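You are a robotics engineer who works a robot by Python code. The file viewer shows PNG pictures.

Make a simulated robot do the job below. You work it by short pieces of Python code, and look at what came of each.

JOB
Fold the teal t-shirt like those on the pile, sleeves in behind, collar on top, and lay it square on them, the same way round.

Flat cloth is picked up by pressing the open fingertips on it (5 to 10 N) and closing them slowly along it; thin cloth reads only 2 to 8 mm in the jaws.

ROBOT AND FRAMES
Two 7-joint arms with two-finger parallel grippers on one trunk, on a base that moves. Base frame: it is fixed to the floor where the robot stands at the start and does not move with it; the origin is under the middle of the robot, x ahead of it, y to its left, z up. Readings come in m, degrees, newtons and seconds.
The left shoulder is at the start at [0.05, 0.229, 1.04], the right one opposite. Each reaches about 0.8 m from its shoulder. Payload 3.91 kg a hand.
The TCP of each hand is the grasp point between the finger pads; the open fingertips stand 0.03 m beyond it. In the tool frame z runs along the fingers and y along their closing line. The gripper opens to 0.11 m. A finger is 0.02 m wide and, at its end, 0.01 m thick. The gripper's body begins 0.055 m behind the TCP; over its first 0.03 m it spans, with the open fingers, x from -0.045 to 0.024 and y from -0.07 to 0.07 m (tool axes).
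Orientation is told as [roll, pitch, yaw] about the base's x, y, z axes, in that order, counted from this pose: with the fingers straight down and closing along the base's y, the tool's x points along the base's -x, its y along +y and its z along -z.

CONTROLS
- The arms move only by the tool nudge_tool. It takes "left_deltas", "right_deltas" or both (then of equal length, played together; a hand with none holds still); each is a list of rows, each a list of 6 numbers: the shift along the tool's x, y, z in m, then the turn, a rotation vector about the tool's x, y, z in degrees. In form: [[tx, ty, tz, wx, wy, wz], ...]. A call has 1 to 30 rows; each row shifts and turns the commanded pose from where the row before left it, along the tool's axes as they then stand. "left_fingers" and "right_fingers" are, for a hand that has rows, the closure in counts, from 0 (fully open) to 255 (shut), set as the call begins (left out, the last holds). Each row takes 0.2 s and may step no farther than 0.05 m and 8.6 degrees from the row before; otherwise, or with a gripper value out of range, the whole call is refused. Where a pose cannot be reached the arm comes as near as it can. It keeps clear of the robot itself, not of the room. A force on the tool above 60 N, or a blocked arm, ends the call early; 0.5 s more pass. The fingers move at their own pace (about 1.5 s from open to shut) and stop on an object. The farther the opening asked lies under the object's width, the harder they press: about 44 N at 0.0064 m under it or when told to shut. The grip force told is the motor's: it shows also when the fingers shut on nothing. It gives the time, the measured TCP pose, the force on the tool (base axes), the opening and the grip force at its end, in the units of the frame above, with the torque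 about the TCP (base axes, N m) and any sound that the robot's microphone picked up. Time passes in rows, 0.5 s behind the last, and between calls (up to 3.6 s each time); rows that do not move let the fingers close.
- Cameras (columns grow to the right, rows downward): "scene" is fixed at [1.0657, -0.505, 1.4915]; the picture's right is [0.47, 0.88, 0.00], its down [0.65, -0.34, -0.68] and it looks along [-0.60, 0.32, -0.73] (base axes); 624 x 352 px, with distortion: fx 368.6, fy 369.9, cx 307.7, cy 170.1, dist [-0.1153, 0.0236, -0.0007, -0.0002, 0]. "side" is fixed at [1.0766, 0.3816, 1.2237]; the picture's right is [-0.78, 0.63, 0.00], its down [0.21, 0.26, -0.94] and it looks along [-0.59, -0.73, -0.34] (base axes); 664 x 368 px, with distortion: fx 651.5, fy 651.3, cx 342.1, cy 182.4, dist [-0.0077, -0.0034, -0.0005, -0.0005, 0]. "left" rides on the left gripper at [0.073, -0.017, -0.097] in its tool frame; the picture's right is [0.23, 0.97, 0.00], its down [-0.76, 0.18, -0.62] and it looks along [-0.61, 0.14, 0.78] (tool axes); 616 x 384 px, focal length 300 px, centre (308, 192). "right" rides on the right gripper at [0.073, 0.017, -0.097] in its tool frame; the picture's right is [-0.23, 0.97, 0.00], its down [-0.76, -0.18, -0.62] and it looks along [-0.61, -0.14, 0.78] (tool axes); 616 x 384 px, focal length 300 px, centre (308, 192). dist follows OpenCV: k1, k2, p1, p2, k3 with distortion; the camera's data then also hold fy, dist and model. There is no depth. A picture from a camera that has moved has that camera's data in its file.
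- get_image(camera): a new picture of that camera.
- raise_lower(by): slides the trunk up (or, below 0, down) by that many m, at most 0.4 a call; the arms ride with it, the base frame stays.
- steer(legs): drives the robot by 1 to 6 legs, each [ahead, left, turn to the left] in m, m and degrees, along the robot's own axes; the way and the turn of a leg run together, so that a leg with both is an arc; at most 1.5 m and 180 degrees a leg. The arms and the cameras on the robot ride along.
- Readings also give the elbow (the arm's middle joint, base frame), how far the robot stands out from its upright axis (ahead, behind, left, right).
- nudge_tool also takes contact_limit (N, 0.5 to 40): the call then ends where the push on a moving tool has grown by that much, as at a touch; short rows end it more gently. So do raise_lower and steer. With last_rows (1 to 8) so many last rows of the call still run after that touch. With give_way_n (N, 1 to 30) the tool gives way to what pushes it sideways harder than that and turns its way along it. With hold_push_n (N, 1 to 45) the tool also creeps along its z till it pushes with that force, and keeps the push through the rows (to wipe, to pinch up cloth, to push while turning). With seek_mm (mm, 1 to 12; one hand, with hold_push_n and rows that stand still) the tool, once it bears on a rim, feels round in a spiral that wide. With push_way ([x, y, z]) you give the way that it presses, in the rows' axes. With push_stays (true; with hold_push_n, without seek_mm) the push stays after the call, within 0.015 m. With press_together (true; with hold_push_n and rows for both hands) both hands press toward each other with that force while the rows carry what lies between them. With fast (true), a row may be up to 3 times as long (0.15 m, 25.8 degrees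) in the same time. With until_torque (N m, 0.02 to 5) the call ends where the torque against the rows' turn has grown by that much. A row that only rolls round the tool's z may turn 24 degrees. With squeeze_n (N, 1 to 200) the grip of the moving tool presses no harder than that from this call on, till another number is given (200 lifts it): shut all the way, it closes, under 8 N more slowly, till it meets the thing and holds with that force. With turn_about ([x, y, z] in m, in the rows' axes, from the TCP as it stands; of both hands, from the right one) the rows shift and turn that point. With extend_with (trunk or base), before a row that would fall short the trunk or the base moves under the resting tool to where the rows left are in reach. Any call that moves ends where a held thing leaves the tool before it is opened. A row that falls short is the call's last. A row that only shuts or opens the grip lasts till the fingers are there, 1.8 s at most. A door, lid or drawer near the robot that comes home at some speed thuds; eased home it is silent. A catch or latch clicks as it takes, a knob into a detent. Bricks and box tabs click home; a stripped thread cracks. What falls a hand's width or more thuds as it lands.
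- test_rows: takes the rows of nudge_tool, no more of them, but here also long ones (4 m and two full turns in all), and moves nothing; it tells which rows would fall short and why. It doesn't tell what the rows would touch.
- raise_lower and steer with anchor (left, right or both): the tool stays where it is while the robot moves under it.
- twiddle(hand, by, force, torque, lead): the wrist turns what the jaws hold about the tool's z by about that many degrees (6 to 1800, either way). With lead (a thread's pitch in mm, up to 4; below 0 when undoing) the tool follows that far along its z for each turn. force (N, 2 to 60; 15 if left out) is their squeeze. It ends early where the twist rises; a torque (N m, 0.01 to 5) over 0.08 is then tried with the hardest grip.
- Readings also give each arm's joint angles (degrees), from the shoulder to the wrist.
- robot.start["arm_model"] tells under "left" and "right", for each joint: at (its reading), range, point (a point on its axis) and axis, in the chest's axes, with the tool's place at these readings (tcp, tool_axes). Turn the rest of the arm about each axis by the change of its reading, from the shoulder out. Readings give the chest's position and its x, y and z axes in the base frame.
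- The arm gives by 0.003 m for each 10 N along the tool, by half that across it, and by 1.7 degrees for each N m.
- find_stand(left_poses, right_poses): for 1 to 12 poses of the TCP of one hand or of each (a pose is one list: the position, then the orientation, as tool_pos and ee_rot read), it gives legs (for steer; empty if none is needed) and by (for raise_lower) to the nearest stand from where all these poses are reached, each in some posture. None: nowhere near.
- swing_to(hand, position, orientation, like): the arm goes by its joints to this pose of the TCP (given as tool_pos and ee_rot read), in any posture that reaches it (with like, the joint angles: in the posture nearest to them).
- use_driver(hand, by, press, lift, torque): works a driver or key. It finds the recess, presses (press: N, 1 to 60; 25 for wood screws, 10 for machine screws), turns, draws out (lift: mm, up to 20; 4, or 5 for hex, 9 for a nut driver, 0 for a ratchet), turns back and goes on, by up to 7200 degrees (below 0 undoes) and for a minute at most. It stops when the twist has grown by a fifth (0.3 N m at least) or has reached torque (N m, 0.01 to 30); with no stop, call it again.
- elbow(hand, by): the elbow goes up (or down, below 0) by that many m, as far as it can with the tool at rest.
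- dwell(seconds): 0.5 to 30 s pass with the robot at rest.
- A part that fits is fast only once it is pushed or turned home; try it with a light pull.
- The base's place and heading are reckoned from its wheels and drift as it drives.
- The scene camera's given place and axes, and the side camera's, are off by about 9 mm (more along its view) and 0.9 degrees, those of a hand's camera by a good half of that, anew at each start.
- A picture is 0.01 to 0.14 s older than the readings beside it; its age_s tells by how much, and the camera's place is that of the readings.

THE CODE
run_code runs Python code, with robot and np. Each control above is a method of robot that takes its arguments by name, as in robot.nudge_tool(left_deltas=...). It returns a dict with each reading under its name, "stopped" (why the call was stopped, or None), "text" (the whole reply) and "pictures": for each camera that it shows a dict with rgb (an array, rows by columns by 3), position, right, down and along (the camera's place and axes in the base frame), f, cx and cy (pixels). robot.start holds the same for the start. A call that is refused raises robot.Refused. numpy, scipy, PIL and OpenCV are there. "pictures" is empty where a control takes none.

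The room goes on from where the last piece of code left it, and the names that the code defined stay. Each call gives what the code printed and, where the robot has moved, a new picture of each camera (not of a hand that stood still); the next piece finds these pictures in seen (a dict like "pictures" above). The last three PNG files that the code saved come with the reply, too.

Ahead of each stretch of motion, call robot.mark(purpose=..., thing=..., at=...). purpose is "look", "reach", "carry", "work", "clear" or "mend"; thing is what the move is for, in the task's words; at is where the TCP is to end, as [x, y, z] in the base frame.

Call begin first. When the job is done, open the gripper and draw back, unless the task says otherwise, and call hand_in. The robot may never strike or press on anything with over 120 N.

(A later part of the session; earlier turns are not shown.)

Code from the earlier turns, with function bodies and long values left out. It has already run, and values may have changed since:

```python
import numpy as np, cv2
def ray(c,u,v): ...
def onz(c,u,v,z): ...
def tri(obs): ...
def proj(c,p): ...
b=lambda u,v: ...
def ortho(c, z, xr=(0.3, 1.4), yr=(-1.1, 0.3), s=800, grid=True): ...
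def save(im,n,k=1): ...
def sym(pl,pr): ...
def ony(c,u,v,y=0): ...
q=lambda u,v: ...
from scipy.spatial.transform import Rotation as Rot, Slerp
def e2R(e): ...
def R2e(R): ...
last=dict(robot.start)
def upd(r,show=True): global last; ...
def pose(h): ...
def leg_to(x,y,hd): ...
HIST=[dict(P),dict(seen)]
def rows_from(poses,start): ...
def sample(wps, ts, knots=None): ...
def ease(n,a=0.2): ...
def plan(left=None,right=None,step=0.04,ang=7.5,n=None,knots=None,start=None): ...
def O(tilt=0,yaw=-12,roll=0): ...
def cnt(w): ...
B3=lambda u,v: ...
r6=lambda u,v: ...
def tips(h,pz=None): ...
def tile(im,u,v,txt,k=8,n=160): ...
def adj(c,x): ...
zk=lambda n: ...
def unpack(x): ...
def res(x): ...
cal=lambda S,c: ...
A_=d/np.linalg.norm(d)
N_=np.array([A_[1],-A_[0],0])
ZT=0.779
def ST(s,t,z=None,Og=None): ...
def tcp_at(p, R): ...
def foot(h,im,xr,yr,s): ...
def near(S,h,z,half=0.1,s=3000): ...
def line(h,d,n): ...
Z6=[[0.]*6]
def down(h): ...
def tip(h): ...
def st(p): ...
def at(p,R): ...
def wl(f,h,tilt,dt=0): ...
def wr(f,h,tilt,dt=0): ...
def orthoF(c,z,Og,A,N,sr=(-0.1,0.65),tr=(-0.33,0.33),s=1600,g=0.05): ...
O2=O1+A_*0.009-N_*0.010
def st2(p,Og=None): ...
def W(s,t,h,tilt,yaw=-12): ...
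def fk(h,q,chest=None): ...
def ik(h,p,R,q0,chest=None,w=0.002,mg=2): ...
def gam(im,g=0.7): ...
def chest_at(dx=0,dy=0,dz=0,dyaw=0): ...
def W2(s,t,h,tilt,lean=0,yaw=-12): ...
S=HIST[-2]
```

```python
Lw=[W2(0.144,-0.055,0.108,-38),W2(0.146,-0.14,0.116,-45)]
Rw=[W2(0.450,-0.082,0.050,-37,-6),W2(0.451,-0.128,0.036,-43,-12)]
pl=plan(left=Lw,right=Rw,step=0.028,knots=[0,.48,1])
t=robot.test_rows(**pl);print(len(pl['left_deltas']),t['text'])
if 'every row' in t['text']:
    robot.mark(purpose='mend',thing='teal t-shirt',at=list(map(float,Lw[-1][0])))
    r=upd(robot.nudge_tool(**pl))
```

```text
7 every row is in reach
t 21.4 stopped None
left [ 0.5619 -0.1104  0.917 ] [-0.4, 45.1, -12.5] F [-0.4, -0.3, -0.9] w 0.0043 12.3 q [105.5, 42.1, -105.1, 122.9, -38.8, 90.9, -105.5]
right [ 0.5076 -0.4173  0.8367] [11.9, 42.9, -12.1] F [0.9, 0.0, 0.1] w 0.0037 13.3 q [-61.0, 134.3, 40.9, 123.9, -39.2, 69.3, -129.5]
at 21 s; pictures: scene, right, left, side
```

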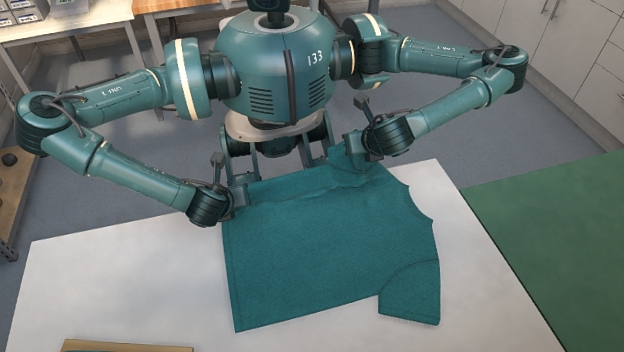

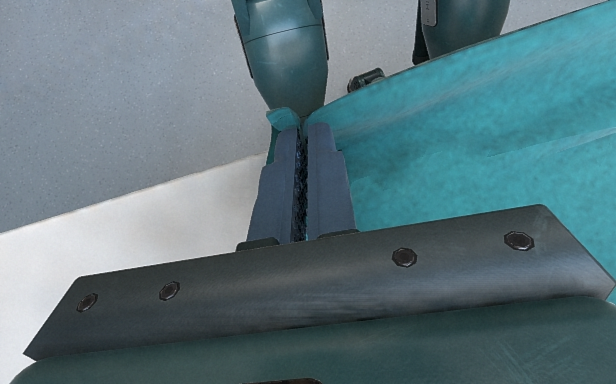

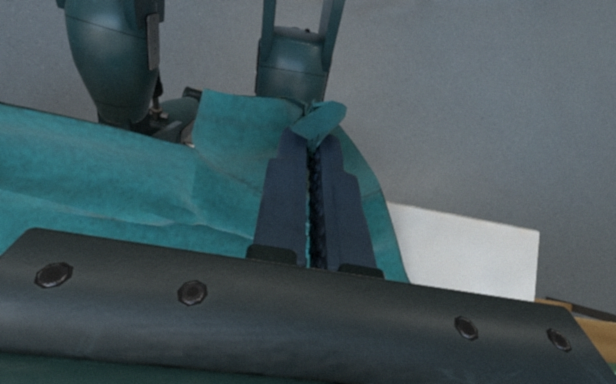

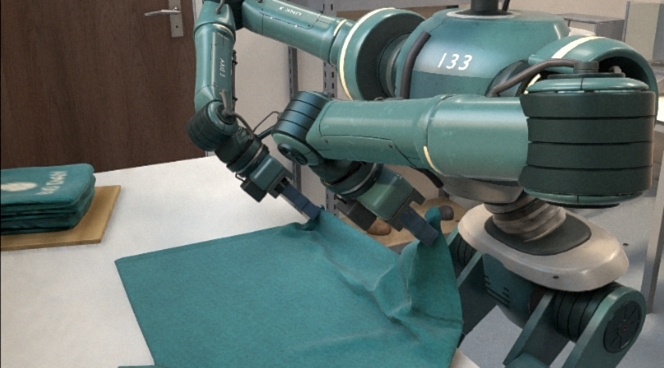

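```python
HIST.append(dict(seen))
save(orthoF(cal(seen,'scene'),ZT+0.007,O2,A_,N_,tr=(-0.25,0.3)),'o.png')
save(gam(seen['side']['rgb'][170:368,230:500]),'s.png',4)
```

```text
at 21 s; pictures: o.png, s.png
```

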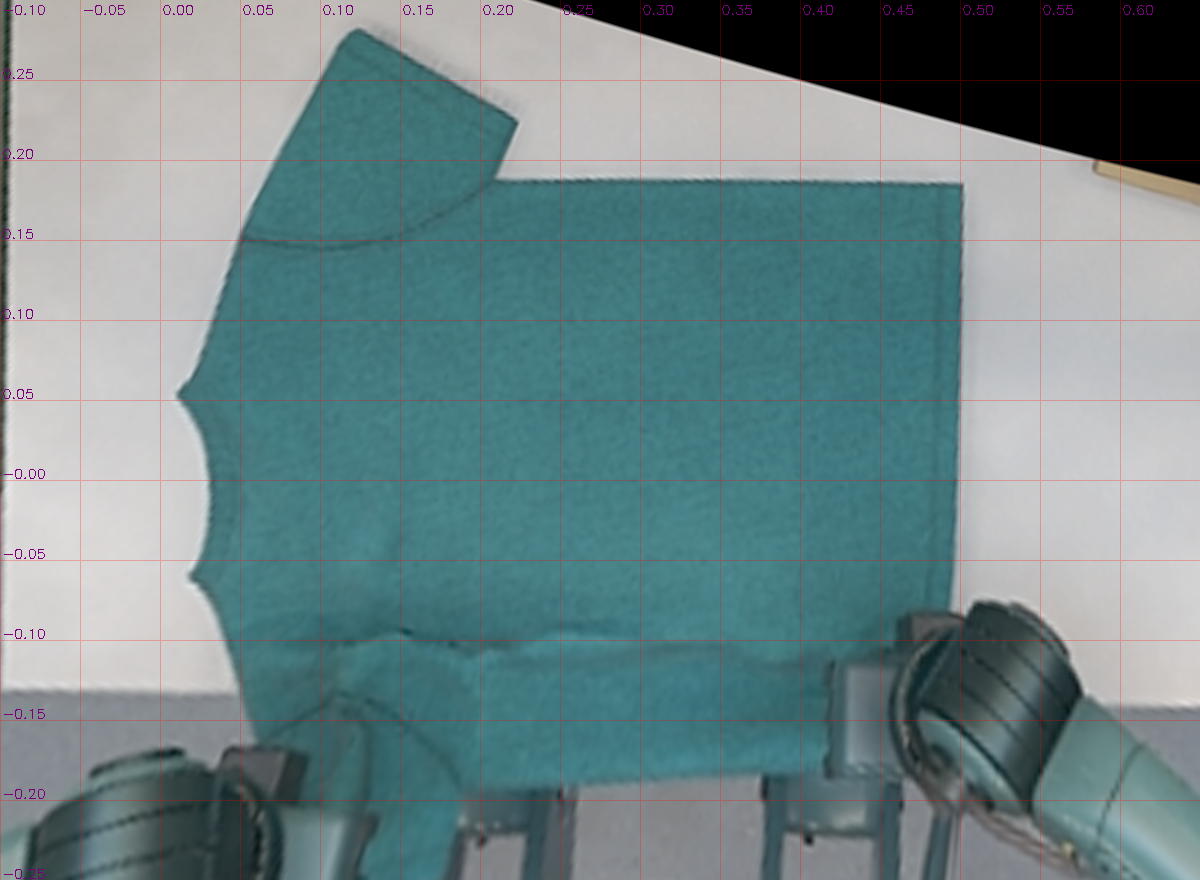

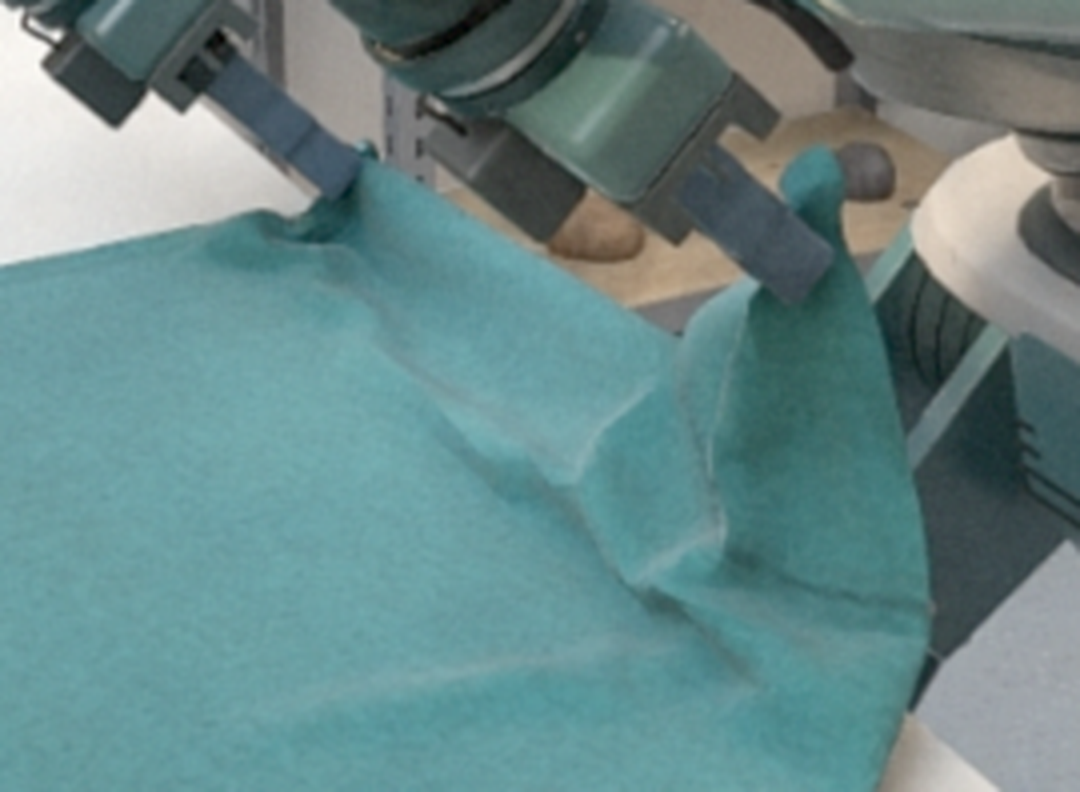

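```python
Lw=[W2(0.146,-0.098,0.122,-51),W2(0.145,-0.045,0.092,-57),W2(0.144,0.004,0.046,-63)]
Rw=[W2(0.451,-0.102,0.049,-49,-16),W2(0.452,-0.080,0.043,-53,-19),W2(0.452,-0.060,0.028,-55,-21)]
pl=plan(left=Lw,right=Rw,step=0.022,knots=[0,.28,.63,1])
t=robot.test_rows(**pl);print(len(pl['left_deltas']),t['text'])
if 'every row' in t['text']:
    robot.mark(purpose='work',thing='teal t-shirt',at=list(map(float,Lw[-1][0])))
    r=upd(robot.nudge_tool(**pl))
```

```text
11 every row is in reach
t 24.6 stopped None
left [ 0.7089 -0.1406  0.839 ] [0.0, 62.7, -11.8] F [-0.9, -0.2, -1.2] w 0.0043 12.4 q [88.4, 23.1, -109.8, 71.5, -38.6, 114.0, -130.2]
right [ 0.5753 -0.4385  0.8231] [20.8, 55.0, -12.2] F [0.8, 0.4, 0.5] w 0.0037 13.3 q [-66.3, 144.2, 32.8, 100.4, -18.1, 78.8, -149.1]
at 25 s; pictures: scene, right, left, side
```

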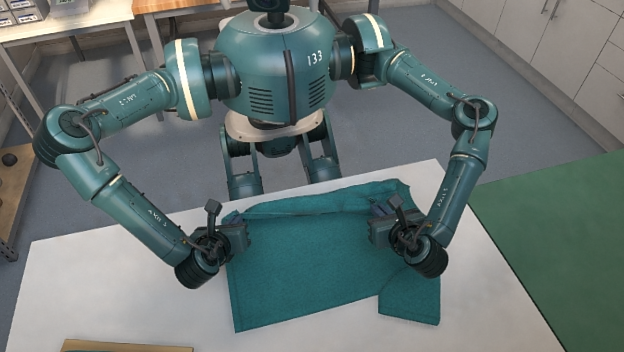

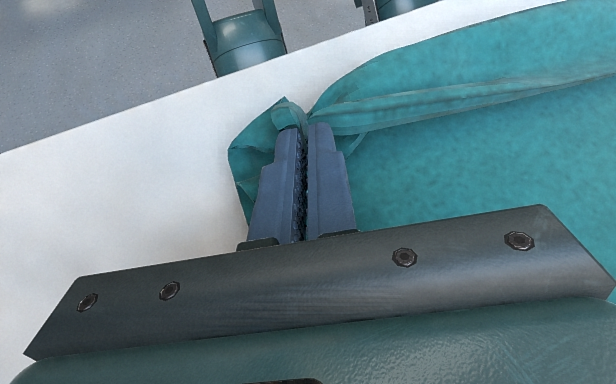

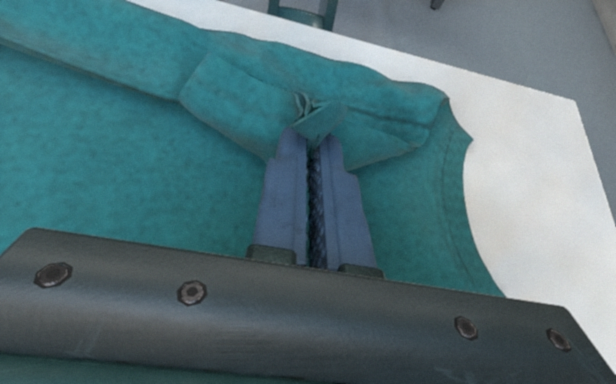

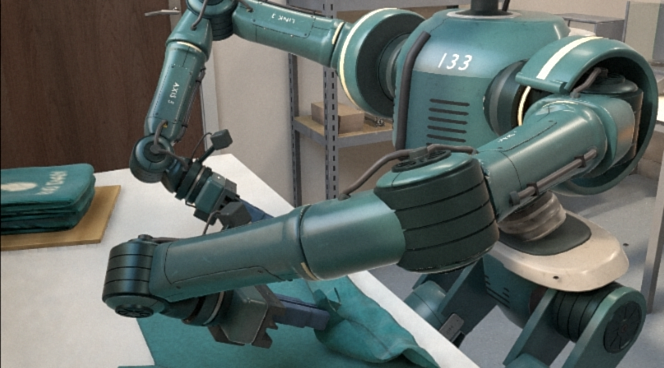

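```python
HIST.append(dict(seen))
save(orthoF(cal(seen,'scene'),ZT+0.007,O2,A_,N_,tr=(-0.2,0.3)),'o.png')
save(np.vstack([orthoF(cal(seen,h),ZT+0.007,O2,A_,N_,tr=(-0.17,0.12)) for h in('left','right')]),'o2.png')
save(np.vstack([gam(seen['right']['rgb'][0:220,180:616]),gam(seen['left']['rgb'][0:220,80:516])]),'s.png',3)
```

```text
at 25 s; pictures: o.png, o2.png, s.png
```

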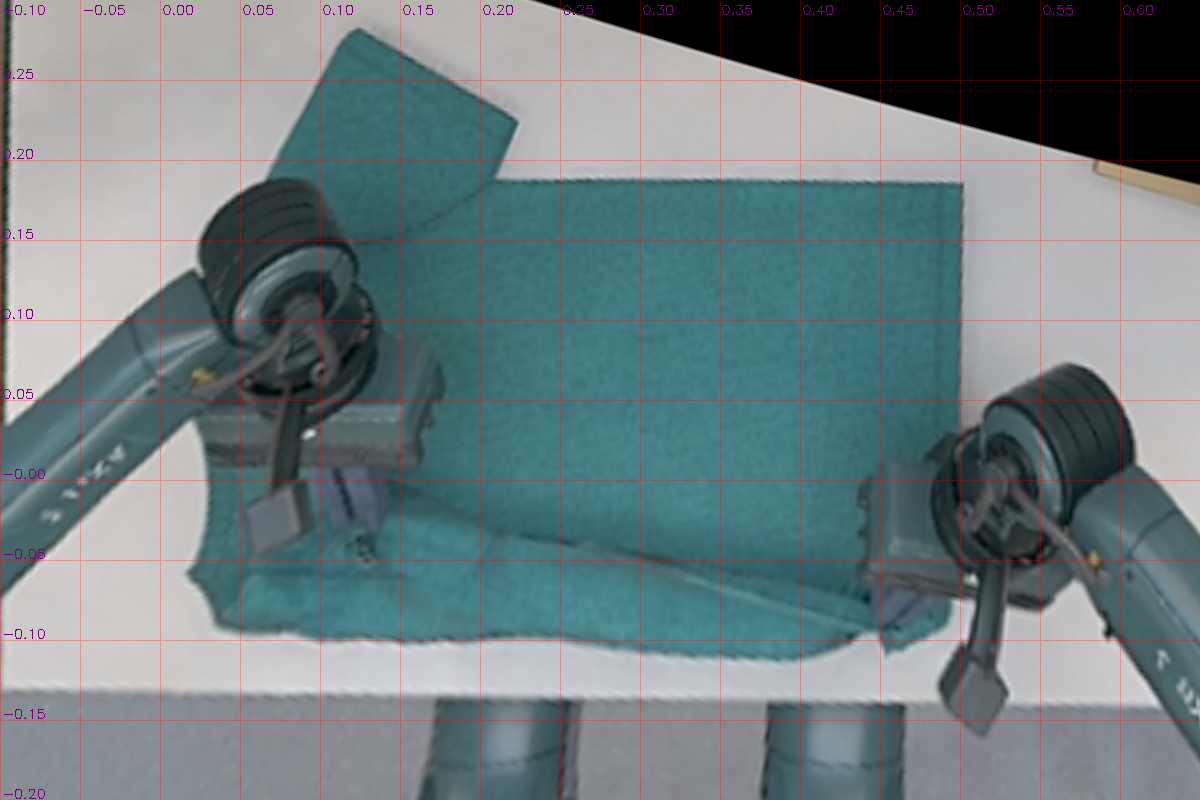

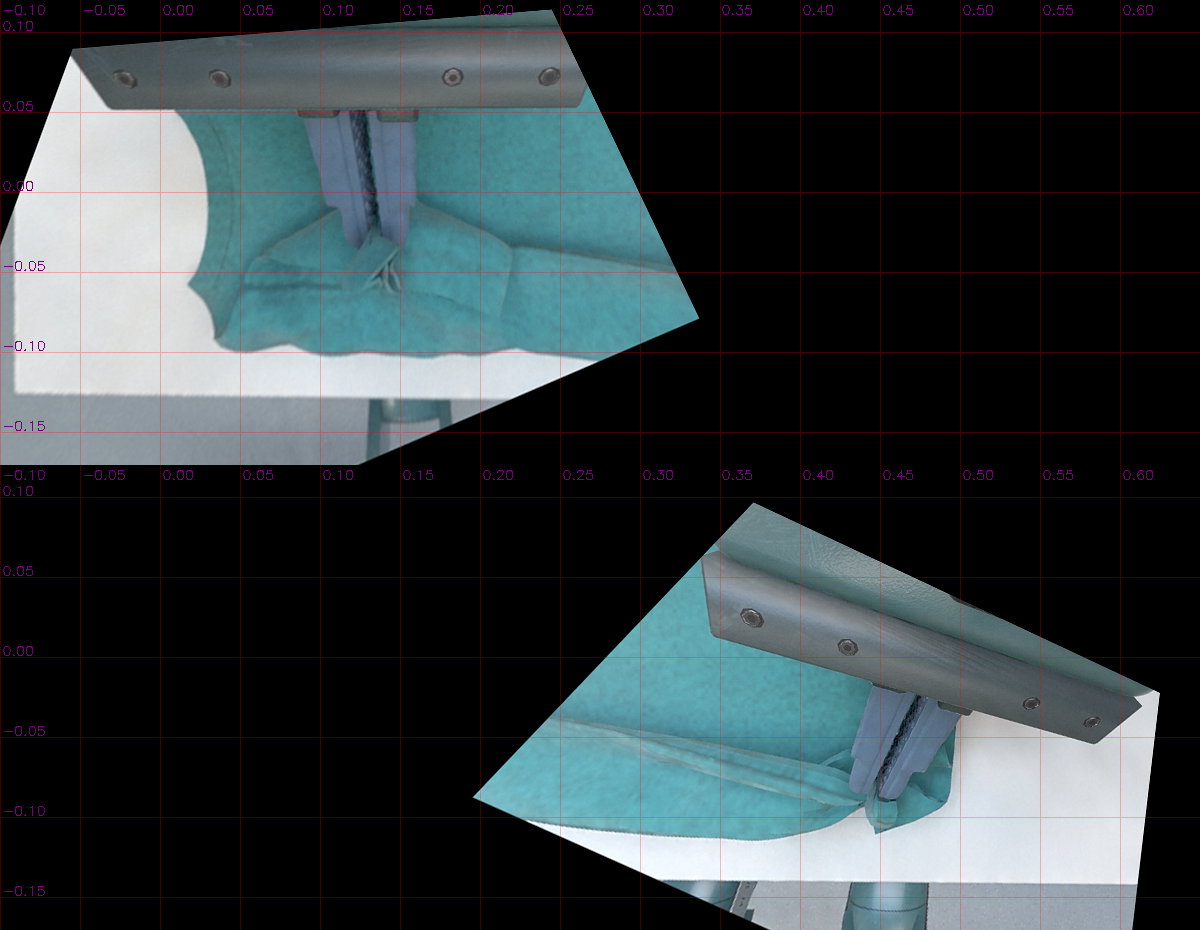

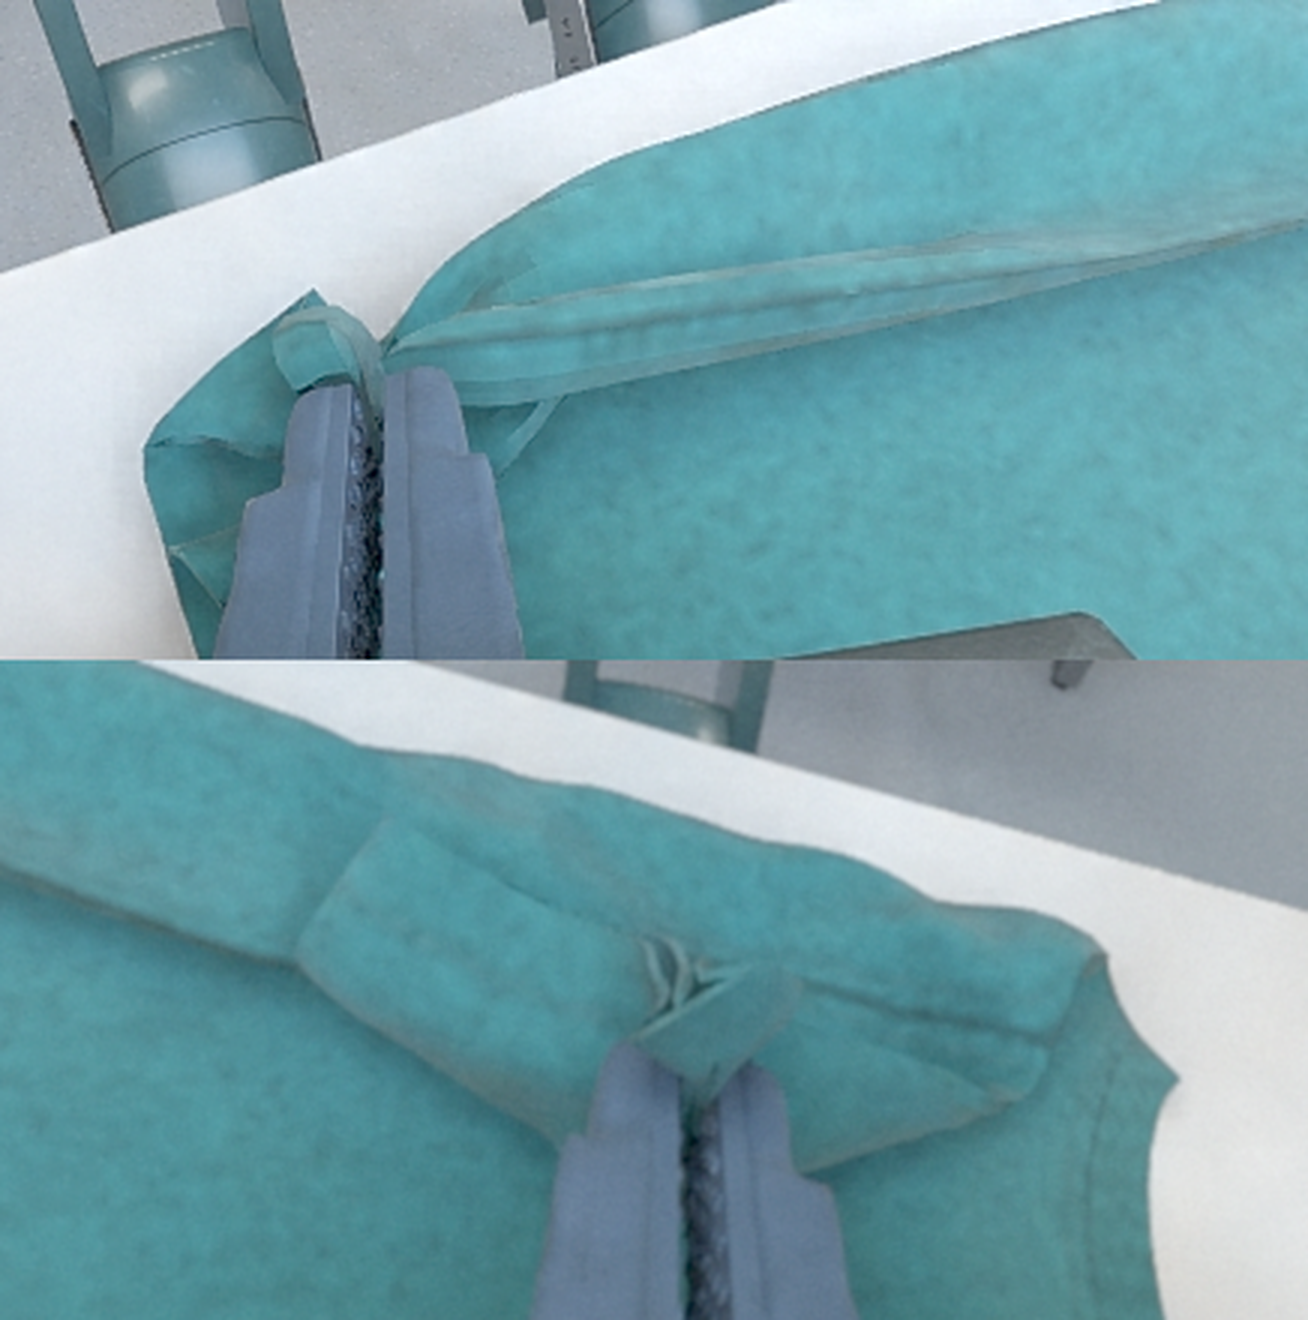

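```python
for tl_,ln in((-55,-26),(-52,-26),(-49,-26),(-46,-26)):
    Lw=[W2(0.143,0.022,0.036,-60)]
    Rw=[W2(0.458,-0.034,0.026,tl_,ln)]
    pl=plan(left=Lw,right=Rw,n=4)
    e=ik('right',*Rw[0],last['right_joint angles'],mg=0)
    t=robot.test_rows(**pl);print(tl_,e,t['text'])
    if 'every row' in t['text'] and e[1]<0.001: break
if 'every row' in t['text']:
    robot.mark(purpose='work',thing='teal t-shirt',at=list(map(float,Lw[-1][0])))
    r=upd(robot.nudge_tool(**pl))
def views(S,tr=(-0.2,0.3)):
    save(orthoF(cal(S,'scene'),ZT+0.007,O2,A_,N_,tr=tr),'o.png')
    save(np.vstack([gam(S[h]['rgb'][0:240,60:616]) for h in('right','left') if h in S]),'s.png',2.5)
views(dict(scene=robot.get_image(camera='scene')['pictures']['scene'],left=robot.get_image(camera='left')['pictures']['left'],right=robot.get_image(camera='right')['pictures']['right']))
```

```text
-55 (array([ -66.    ,  146.5708,   27.7251,   94.4802,  -10.8307,   80.0505, -156.3383]), np.float64(3.8364285336908675e-06), np.float64(0.0012146388189048808)) every row is in reach
t 26.0 stopped None
left [ 0.7254 -0.143   0.8292] [-0.3, 60.1, -12.4] F [-0.7, -0.2, -1.1] w 0.0043 12.3 q [87.9, 21.2, -109.8, 67.0, -41.4, 114.3, -133.5]
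right [ 0.5986 -0.4511  0.8204] [26.2, 55.2, -11.7] F [0.6, 0.9, 0.4] w 0.0037 13.3 q [-66.4, 146.3, 28.4, 94.2, -11.2, 80.4, -156.0]
at 26 s; pictures: scene, right, left, side, o.png, s.png
```

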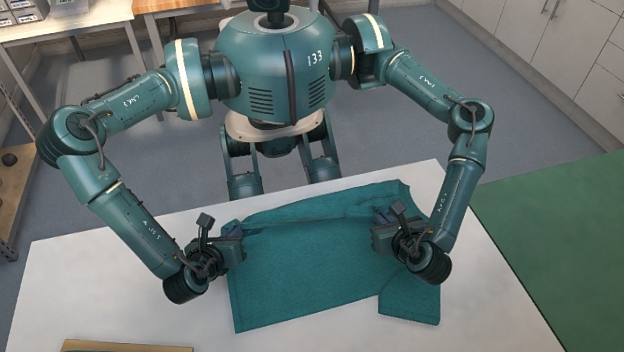

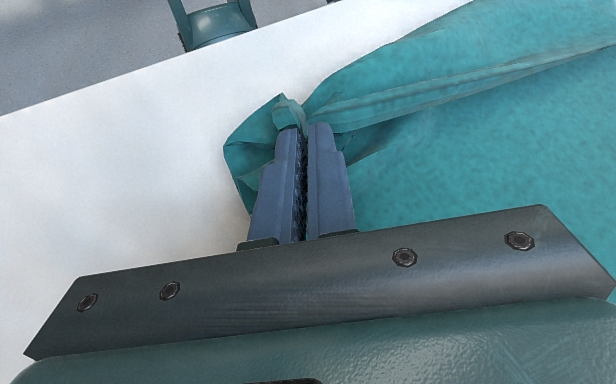

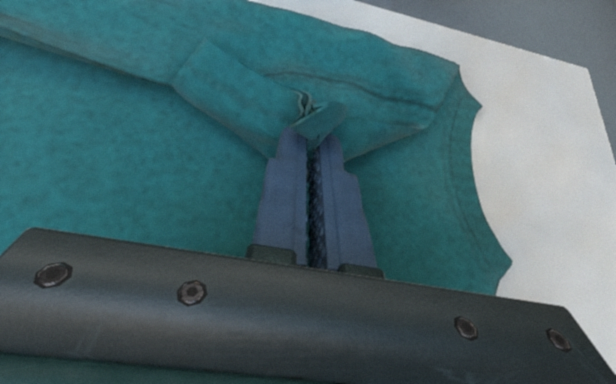

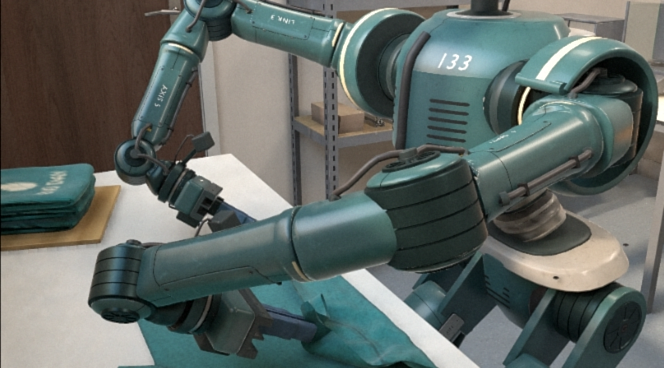

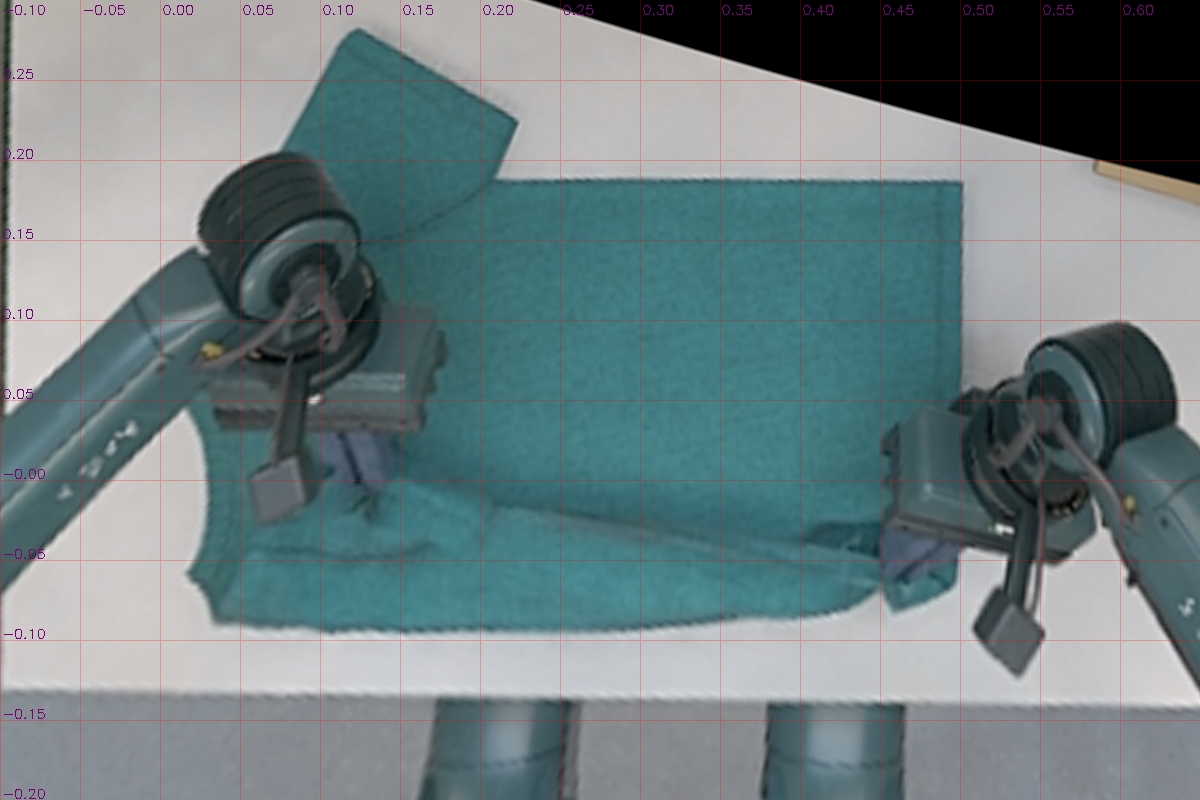

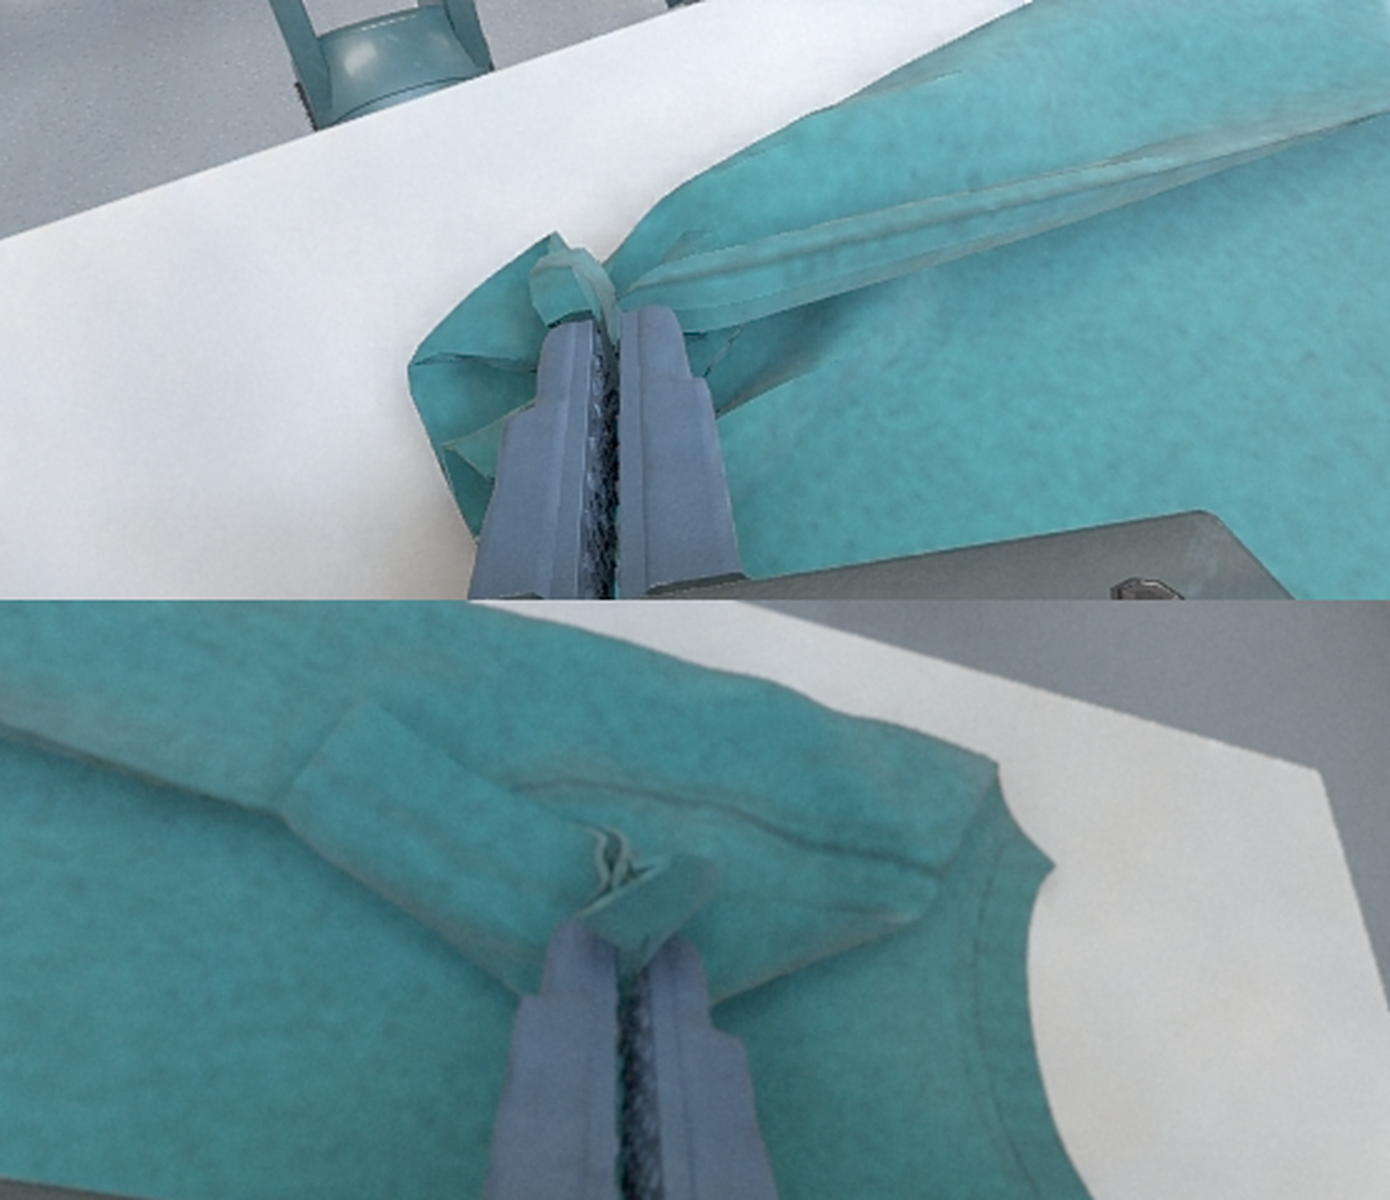

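```python
HIST.append(dict(seen))
Rw=[W2(0.460,-0.048,0.028,-55,-26)]
robot.mark(purpose='work',thing='teal t-shirt',at=list(map(float,Rw[-1][0])))
r=upd(robot.nudge_tool(**plan(right=Rw,n=2)))
Lw=[W2(0.143,0.022,0.036,-60),W2(0.140,0.05,0.065,-48),W2(0.135,0.10,0.13,-20)]
Rw=[pose('right'),W2(0.468,-0.025,0.06,-44,-22),W2(0.48,0.0,0.13,-15,-8)]
pl=plan(left=Lw[1:],right=Rw[1:],step=0.035,knots=[0,0.35,1])
pl={k:Z6*2+v for k,v in pl.items()}
t=robot.test_rows(**pl);print(len(pl['left_deltas']),t['text'])
if 'every row' in t['text']:
    robot.mark(purpose='clear',thing='teal t-shirt',at=list(map(float,Lw[-1][0])))
    r=upd(robot.nudge_tool(**pl,left_fingers=cnt(0.04),right_fingers=cnt(0.04)))
```

```text
t 26.8 stopped None
left [ 0.7254 -0.1429  0.8294] [-0.3, 60.1, -12.4] F [-0.7, -0.3, -1.1] w 0.0043 12.7 q [88.1, 21.3, -109.8, 67.1, -41.4, 114.3, -133.4]
right [ 0.5842 -0.4503  0.8226] [26.0, 55.1, -11.9] F [0.8, 0.9, 0.5] w 0.0037 12.8 q [-66.0, 142.7, 30.3, 98.1, -14.5, 79.1, -153.1]
10 every row is in reach
t 29.9 stopped None
left [ 0.7881 -0.1491  0.9374] [0.1, 20.1, -12.1] F [-0.1, -0.2, -0.4] w 0.0403 0.0 q [109.0, 29.1, -105.2, 82.1, -57.4, 99.7, -129.0]
right [ 0.6143 -0.469   0.9375] [8.2, 14.8, -12.3] F [0.3, 0.1, -0.2] w 0.0398 0.1 q [-37.9, 135.5, 40.2, 115.3, -43.3, 73.9, -134.3]
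at 30 s; pictures: scene, right, left, side
```

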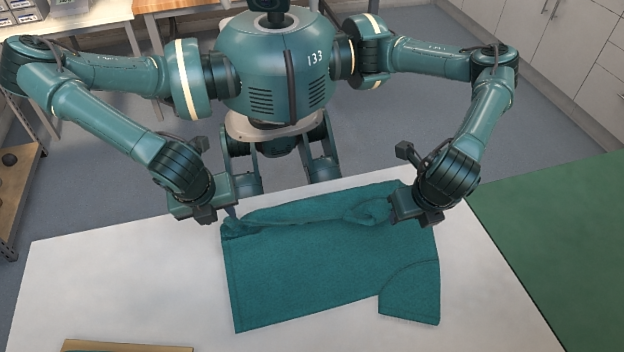

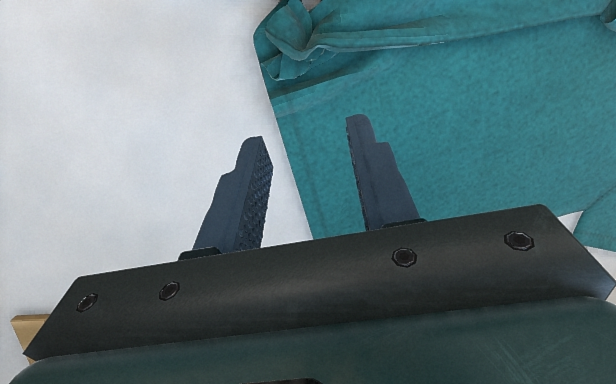

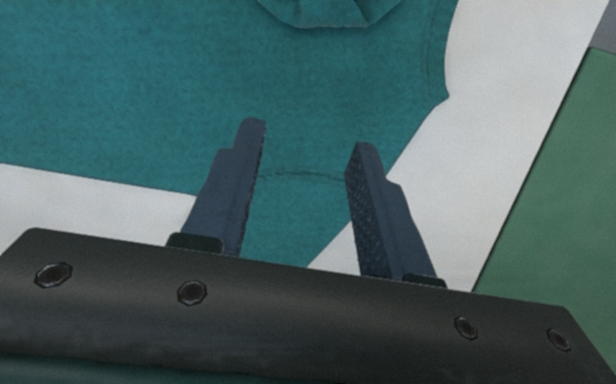

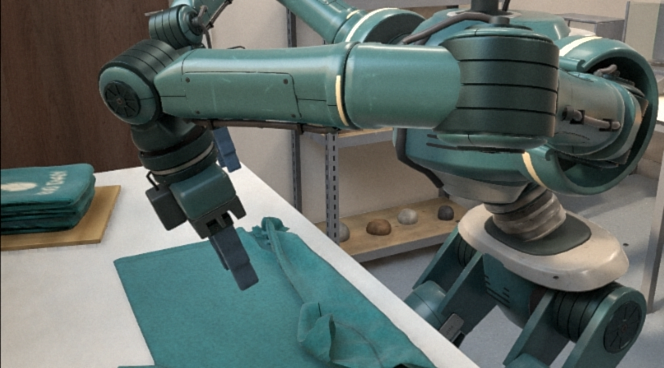

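```python
HIST.append(dict(seen))
save(orthoF(cal(seen,'scene'),ZT+0.007,O2,A_,N_,tr=(-0.2,0.3)),'o.png')
save(gam(seen['side']['rgb'][200:368,200:460]),'s.png',5)
save(gam(seen['right']['rgb'][0:140,230:500]),'r.png',5)
```

```text
at 30 s; pictures: o.png, s.png, r.png
```

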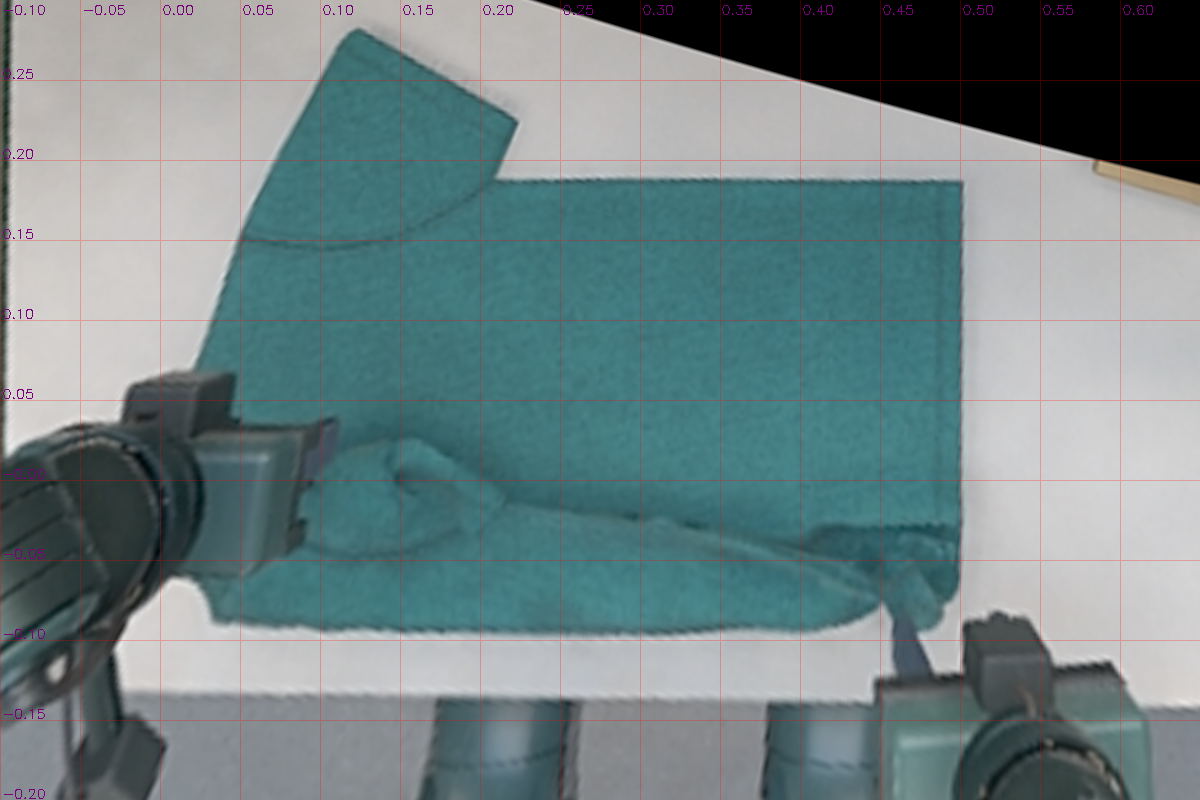

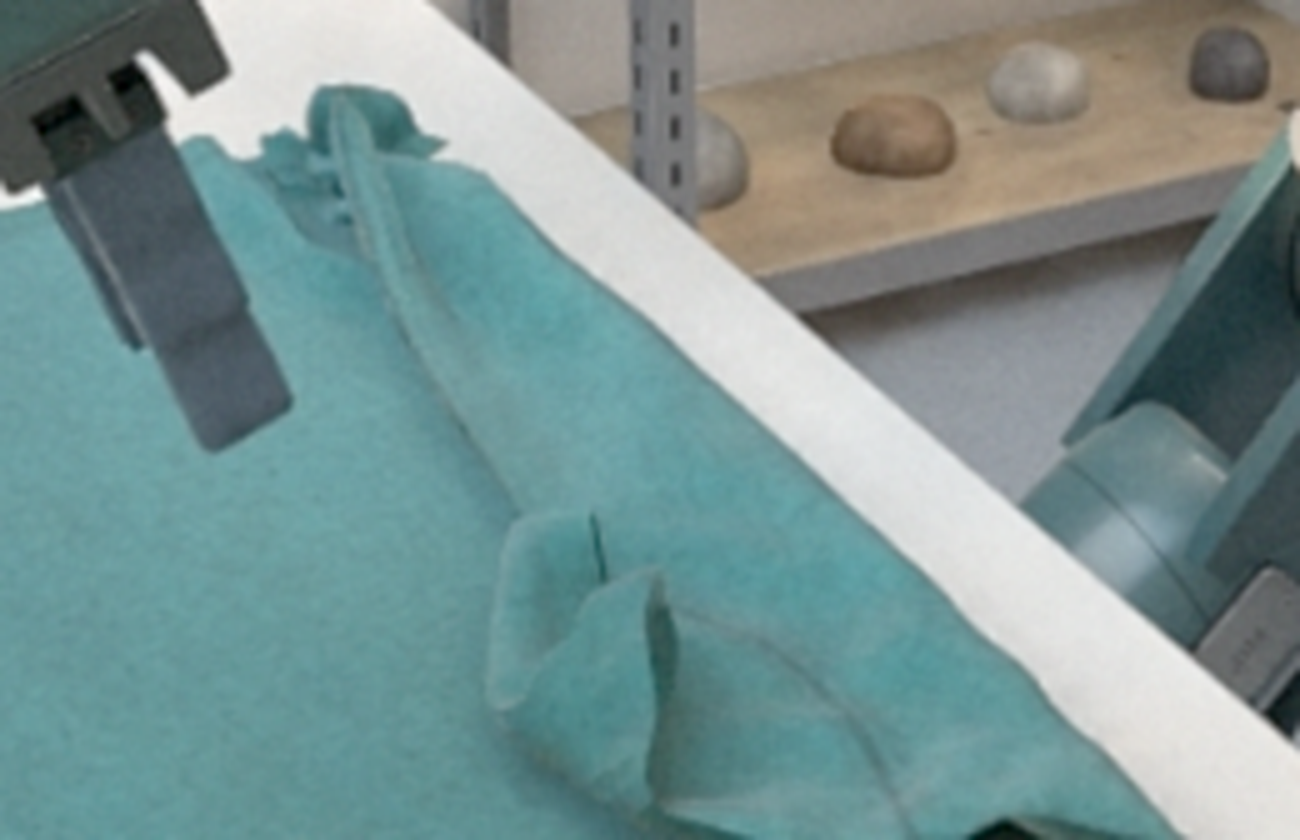

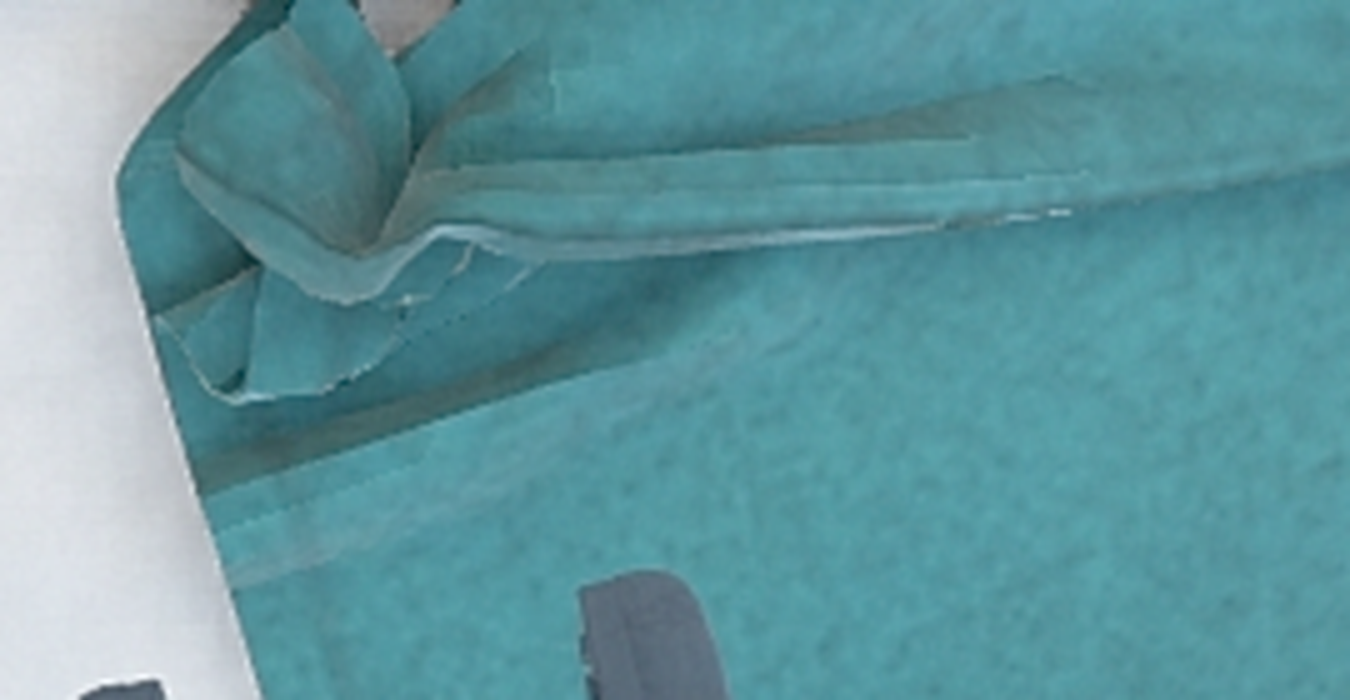

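```python
def avg(cam,n=6):
    ps=[robot.get_image(camera=cam)['pictures'][cam] for _ in range(n)]
    c=dict(ps[-1]);c['rgb']=np.mean([p['rgb'] for p in ps],0).astype('u1');return c
def snap(cams=('scene','side','left','right'),n=5): return {c:avg(c,n) for c in cams}
def crop(c,u0,v0,w,h,k,g=0.7,grid=10,con=True):
    im=c['rgb'][v0:v0+h,u0:u0+w].astype('f4')
    im=cv2.resize(im,None,fx=k,fy=k,interpolation=cv2.INTER_CUBIC)
    if con:
        m=(im[...,1]-im[...,0])>15
        if m.sum()>100:
            lo,hi=np.percentile(im[...,1][m],[0.5,99.5]);im=(im-lo*0.6)*(235/(hi-lo*0.6))
    im=np.ascontiguousarray(np.clip(im,0,255).astype('u1'))
    for u in range(-(-u0//grid)*grid,u0+w,grid):
        x=int((u-u0+.5)*k);cv2.line(im,(x,0),(x,6),(255,0,0),1);cv2.putText(im,str(u),(x-12,18),0,0.4,(255,0,0),1)
    for v in range(-(-v0//grid)*grid,v0+h,grid):
        y=int((v-v0+.5)*k);cv2.line(im,(0,y),(6,y),(255,0,0),1);cv2.putText(im,str(v),(8,y+4),0,0.4,(255,0,0),1)
    return im
S=snap()
save(np.hstack([crop(S['scene'],212,200,60,60,10),crop(S['side'],235,205,60,60,10)]),'a.png')
save(crop(S['right'],240,0,120,110,9),'b.png')
save(np.hstack([crop(S['scene'],335,175,70,60,10),crop(S['side'],285,295,70,60,10)]),'c.png')
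```

```text
at 30 s; pictures: a.png, b.png, c.png
```

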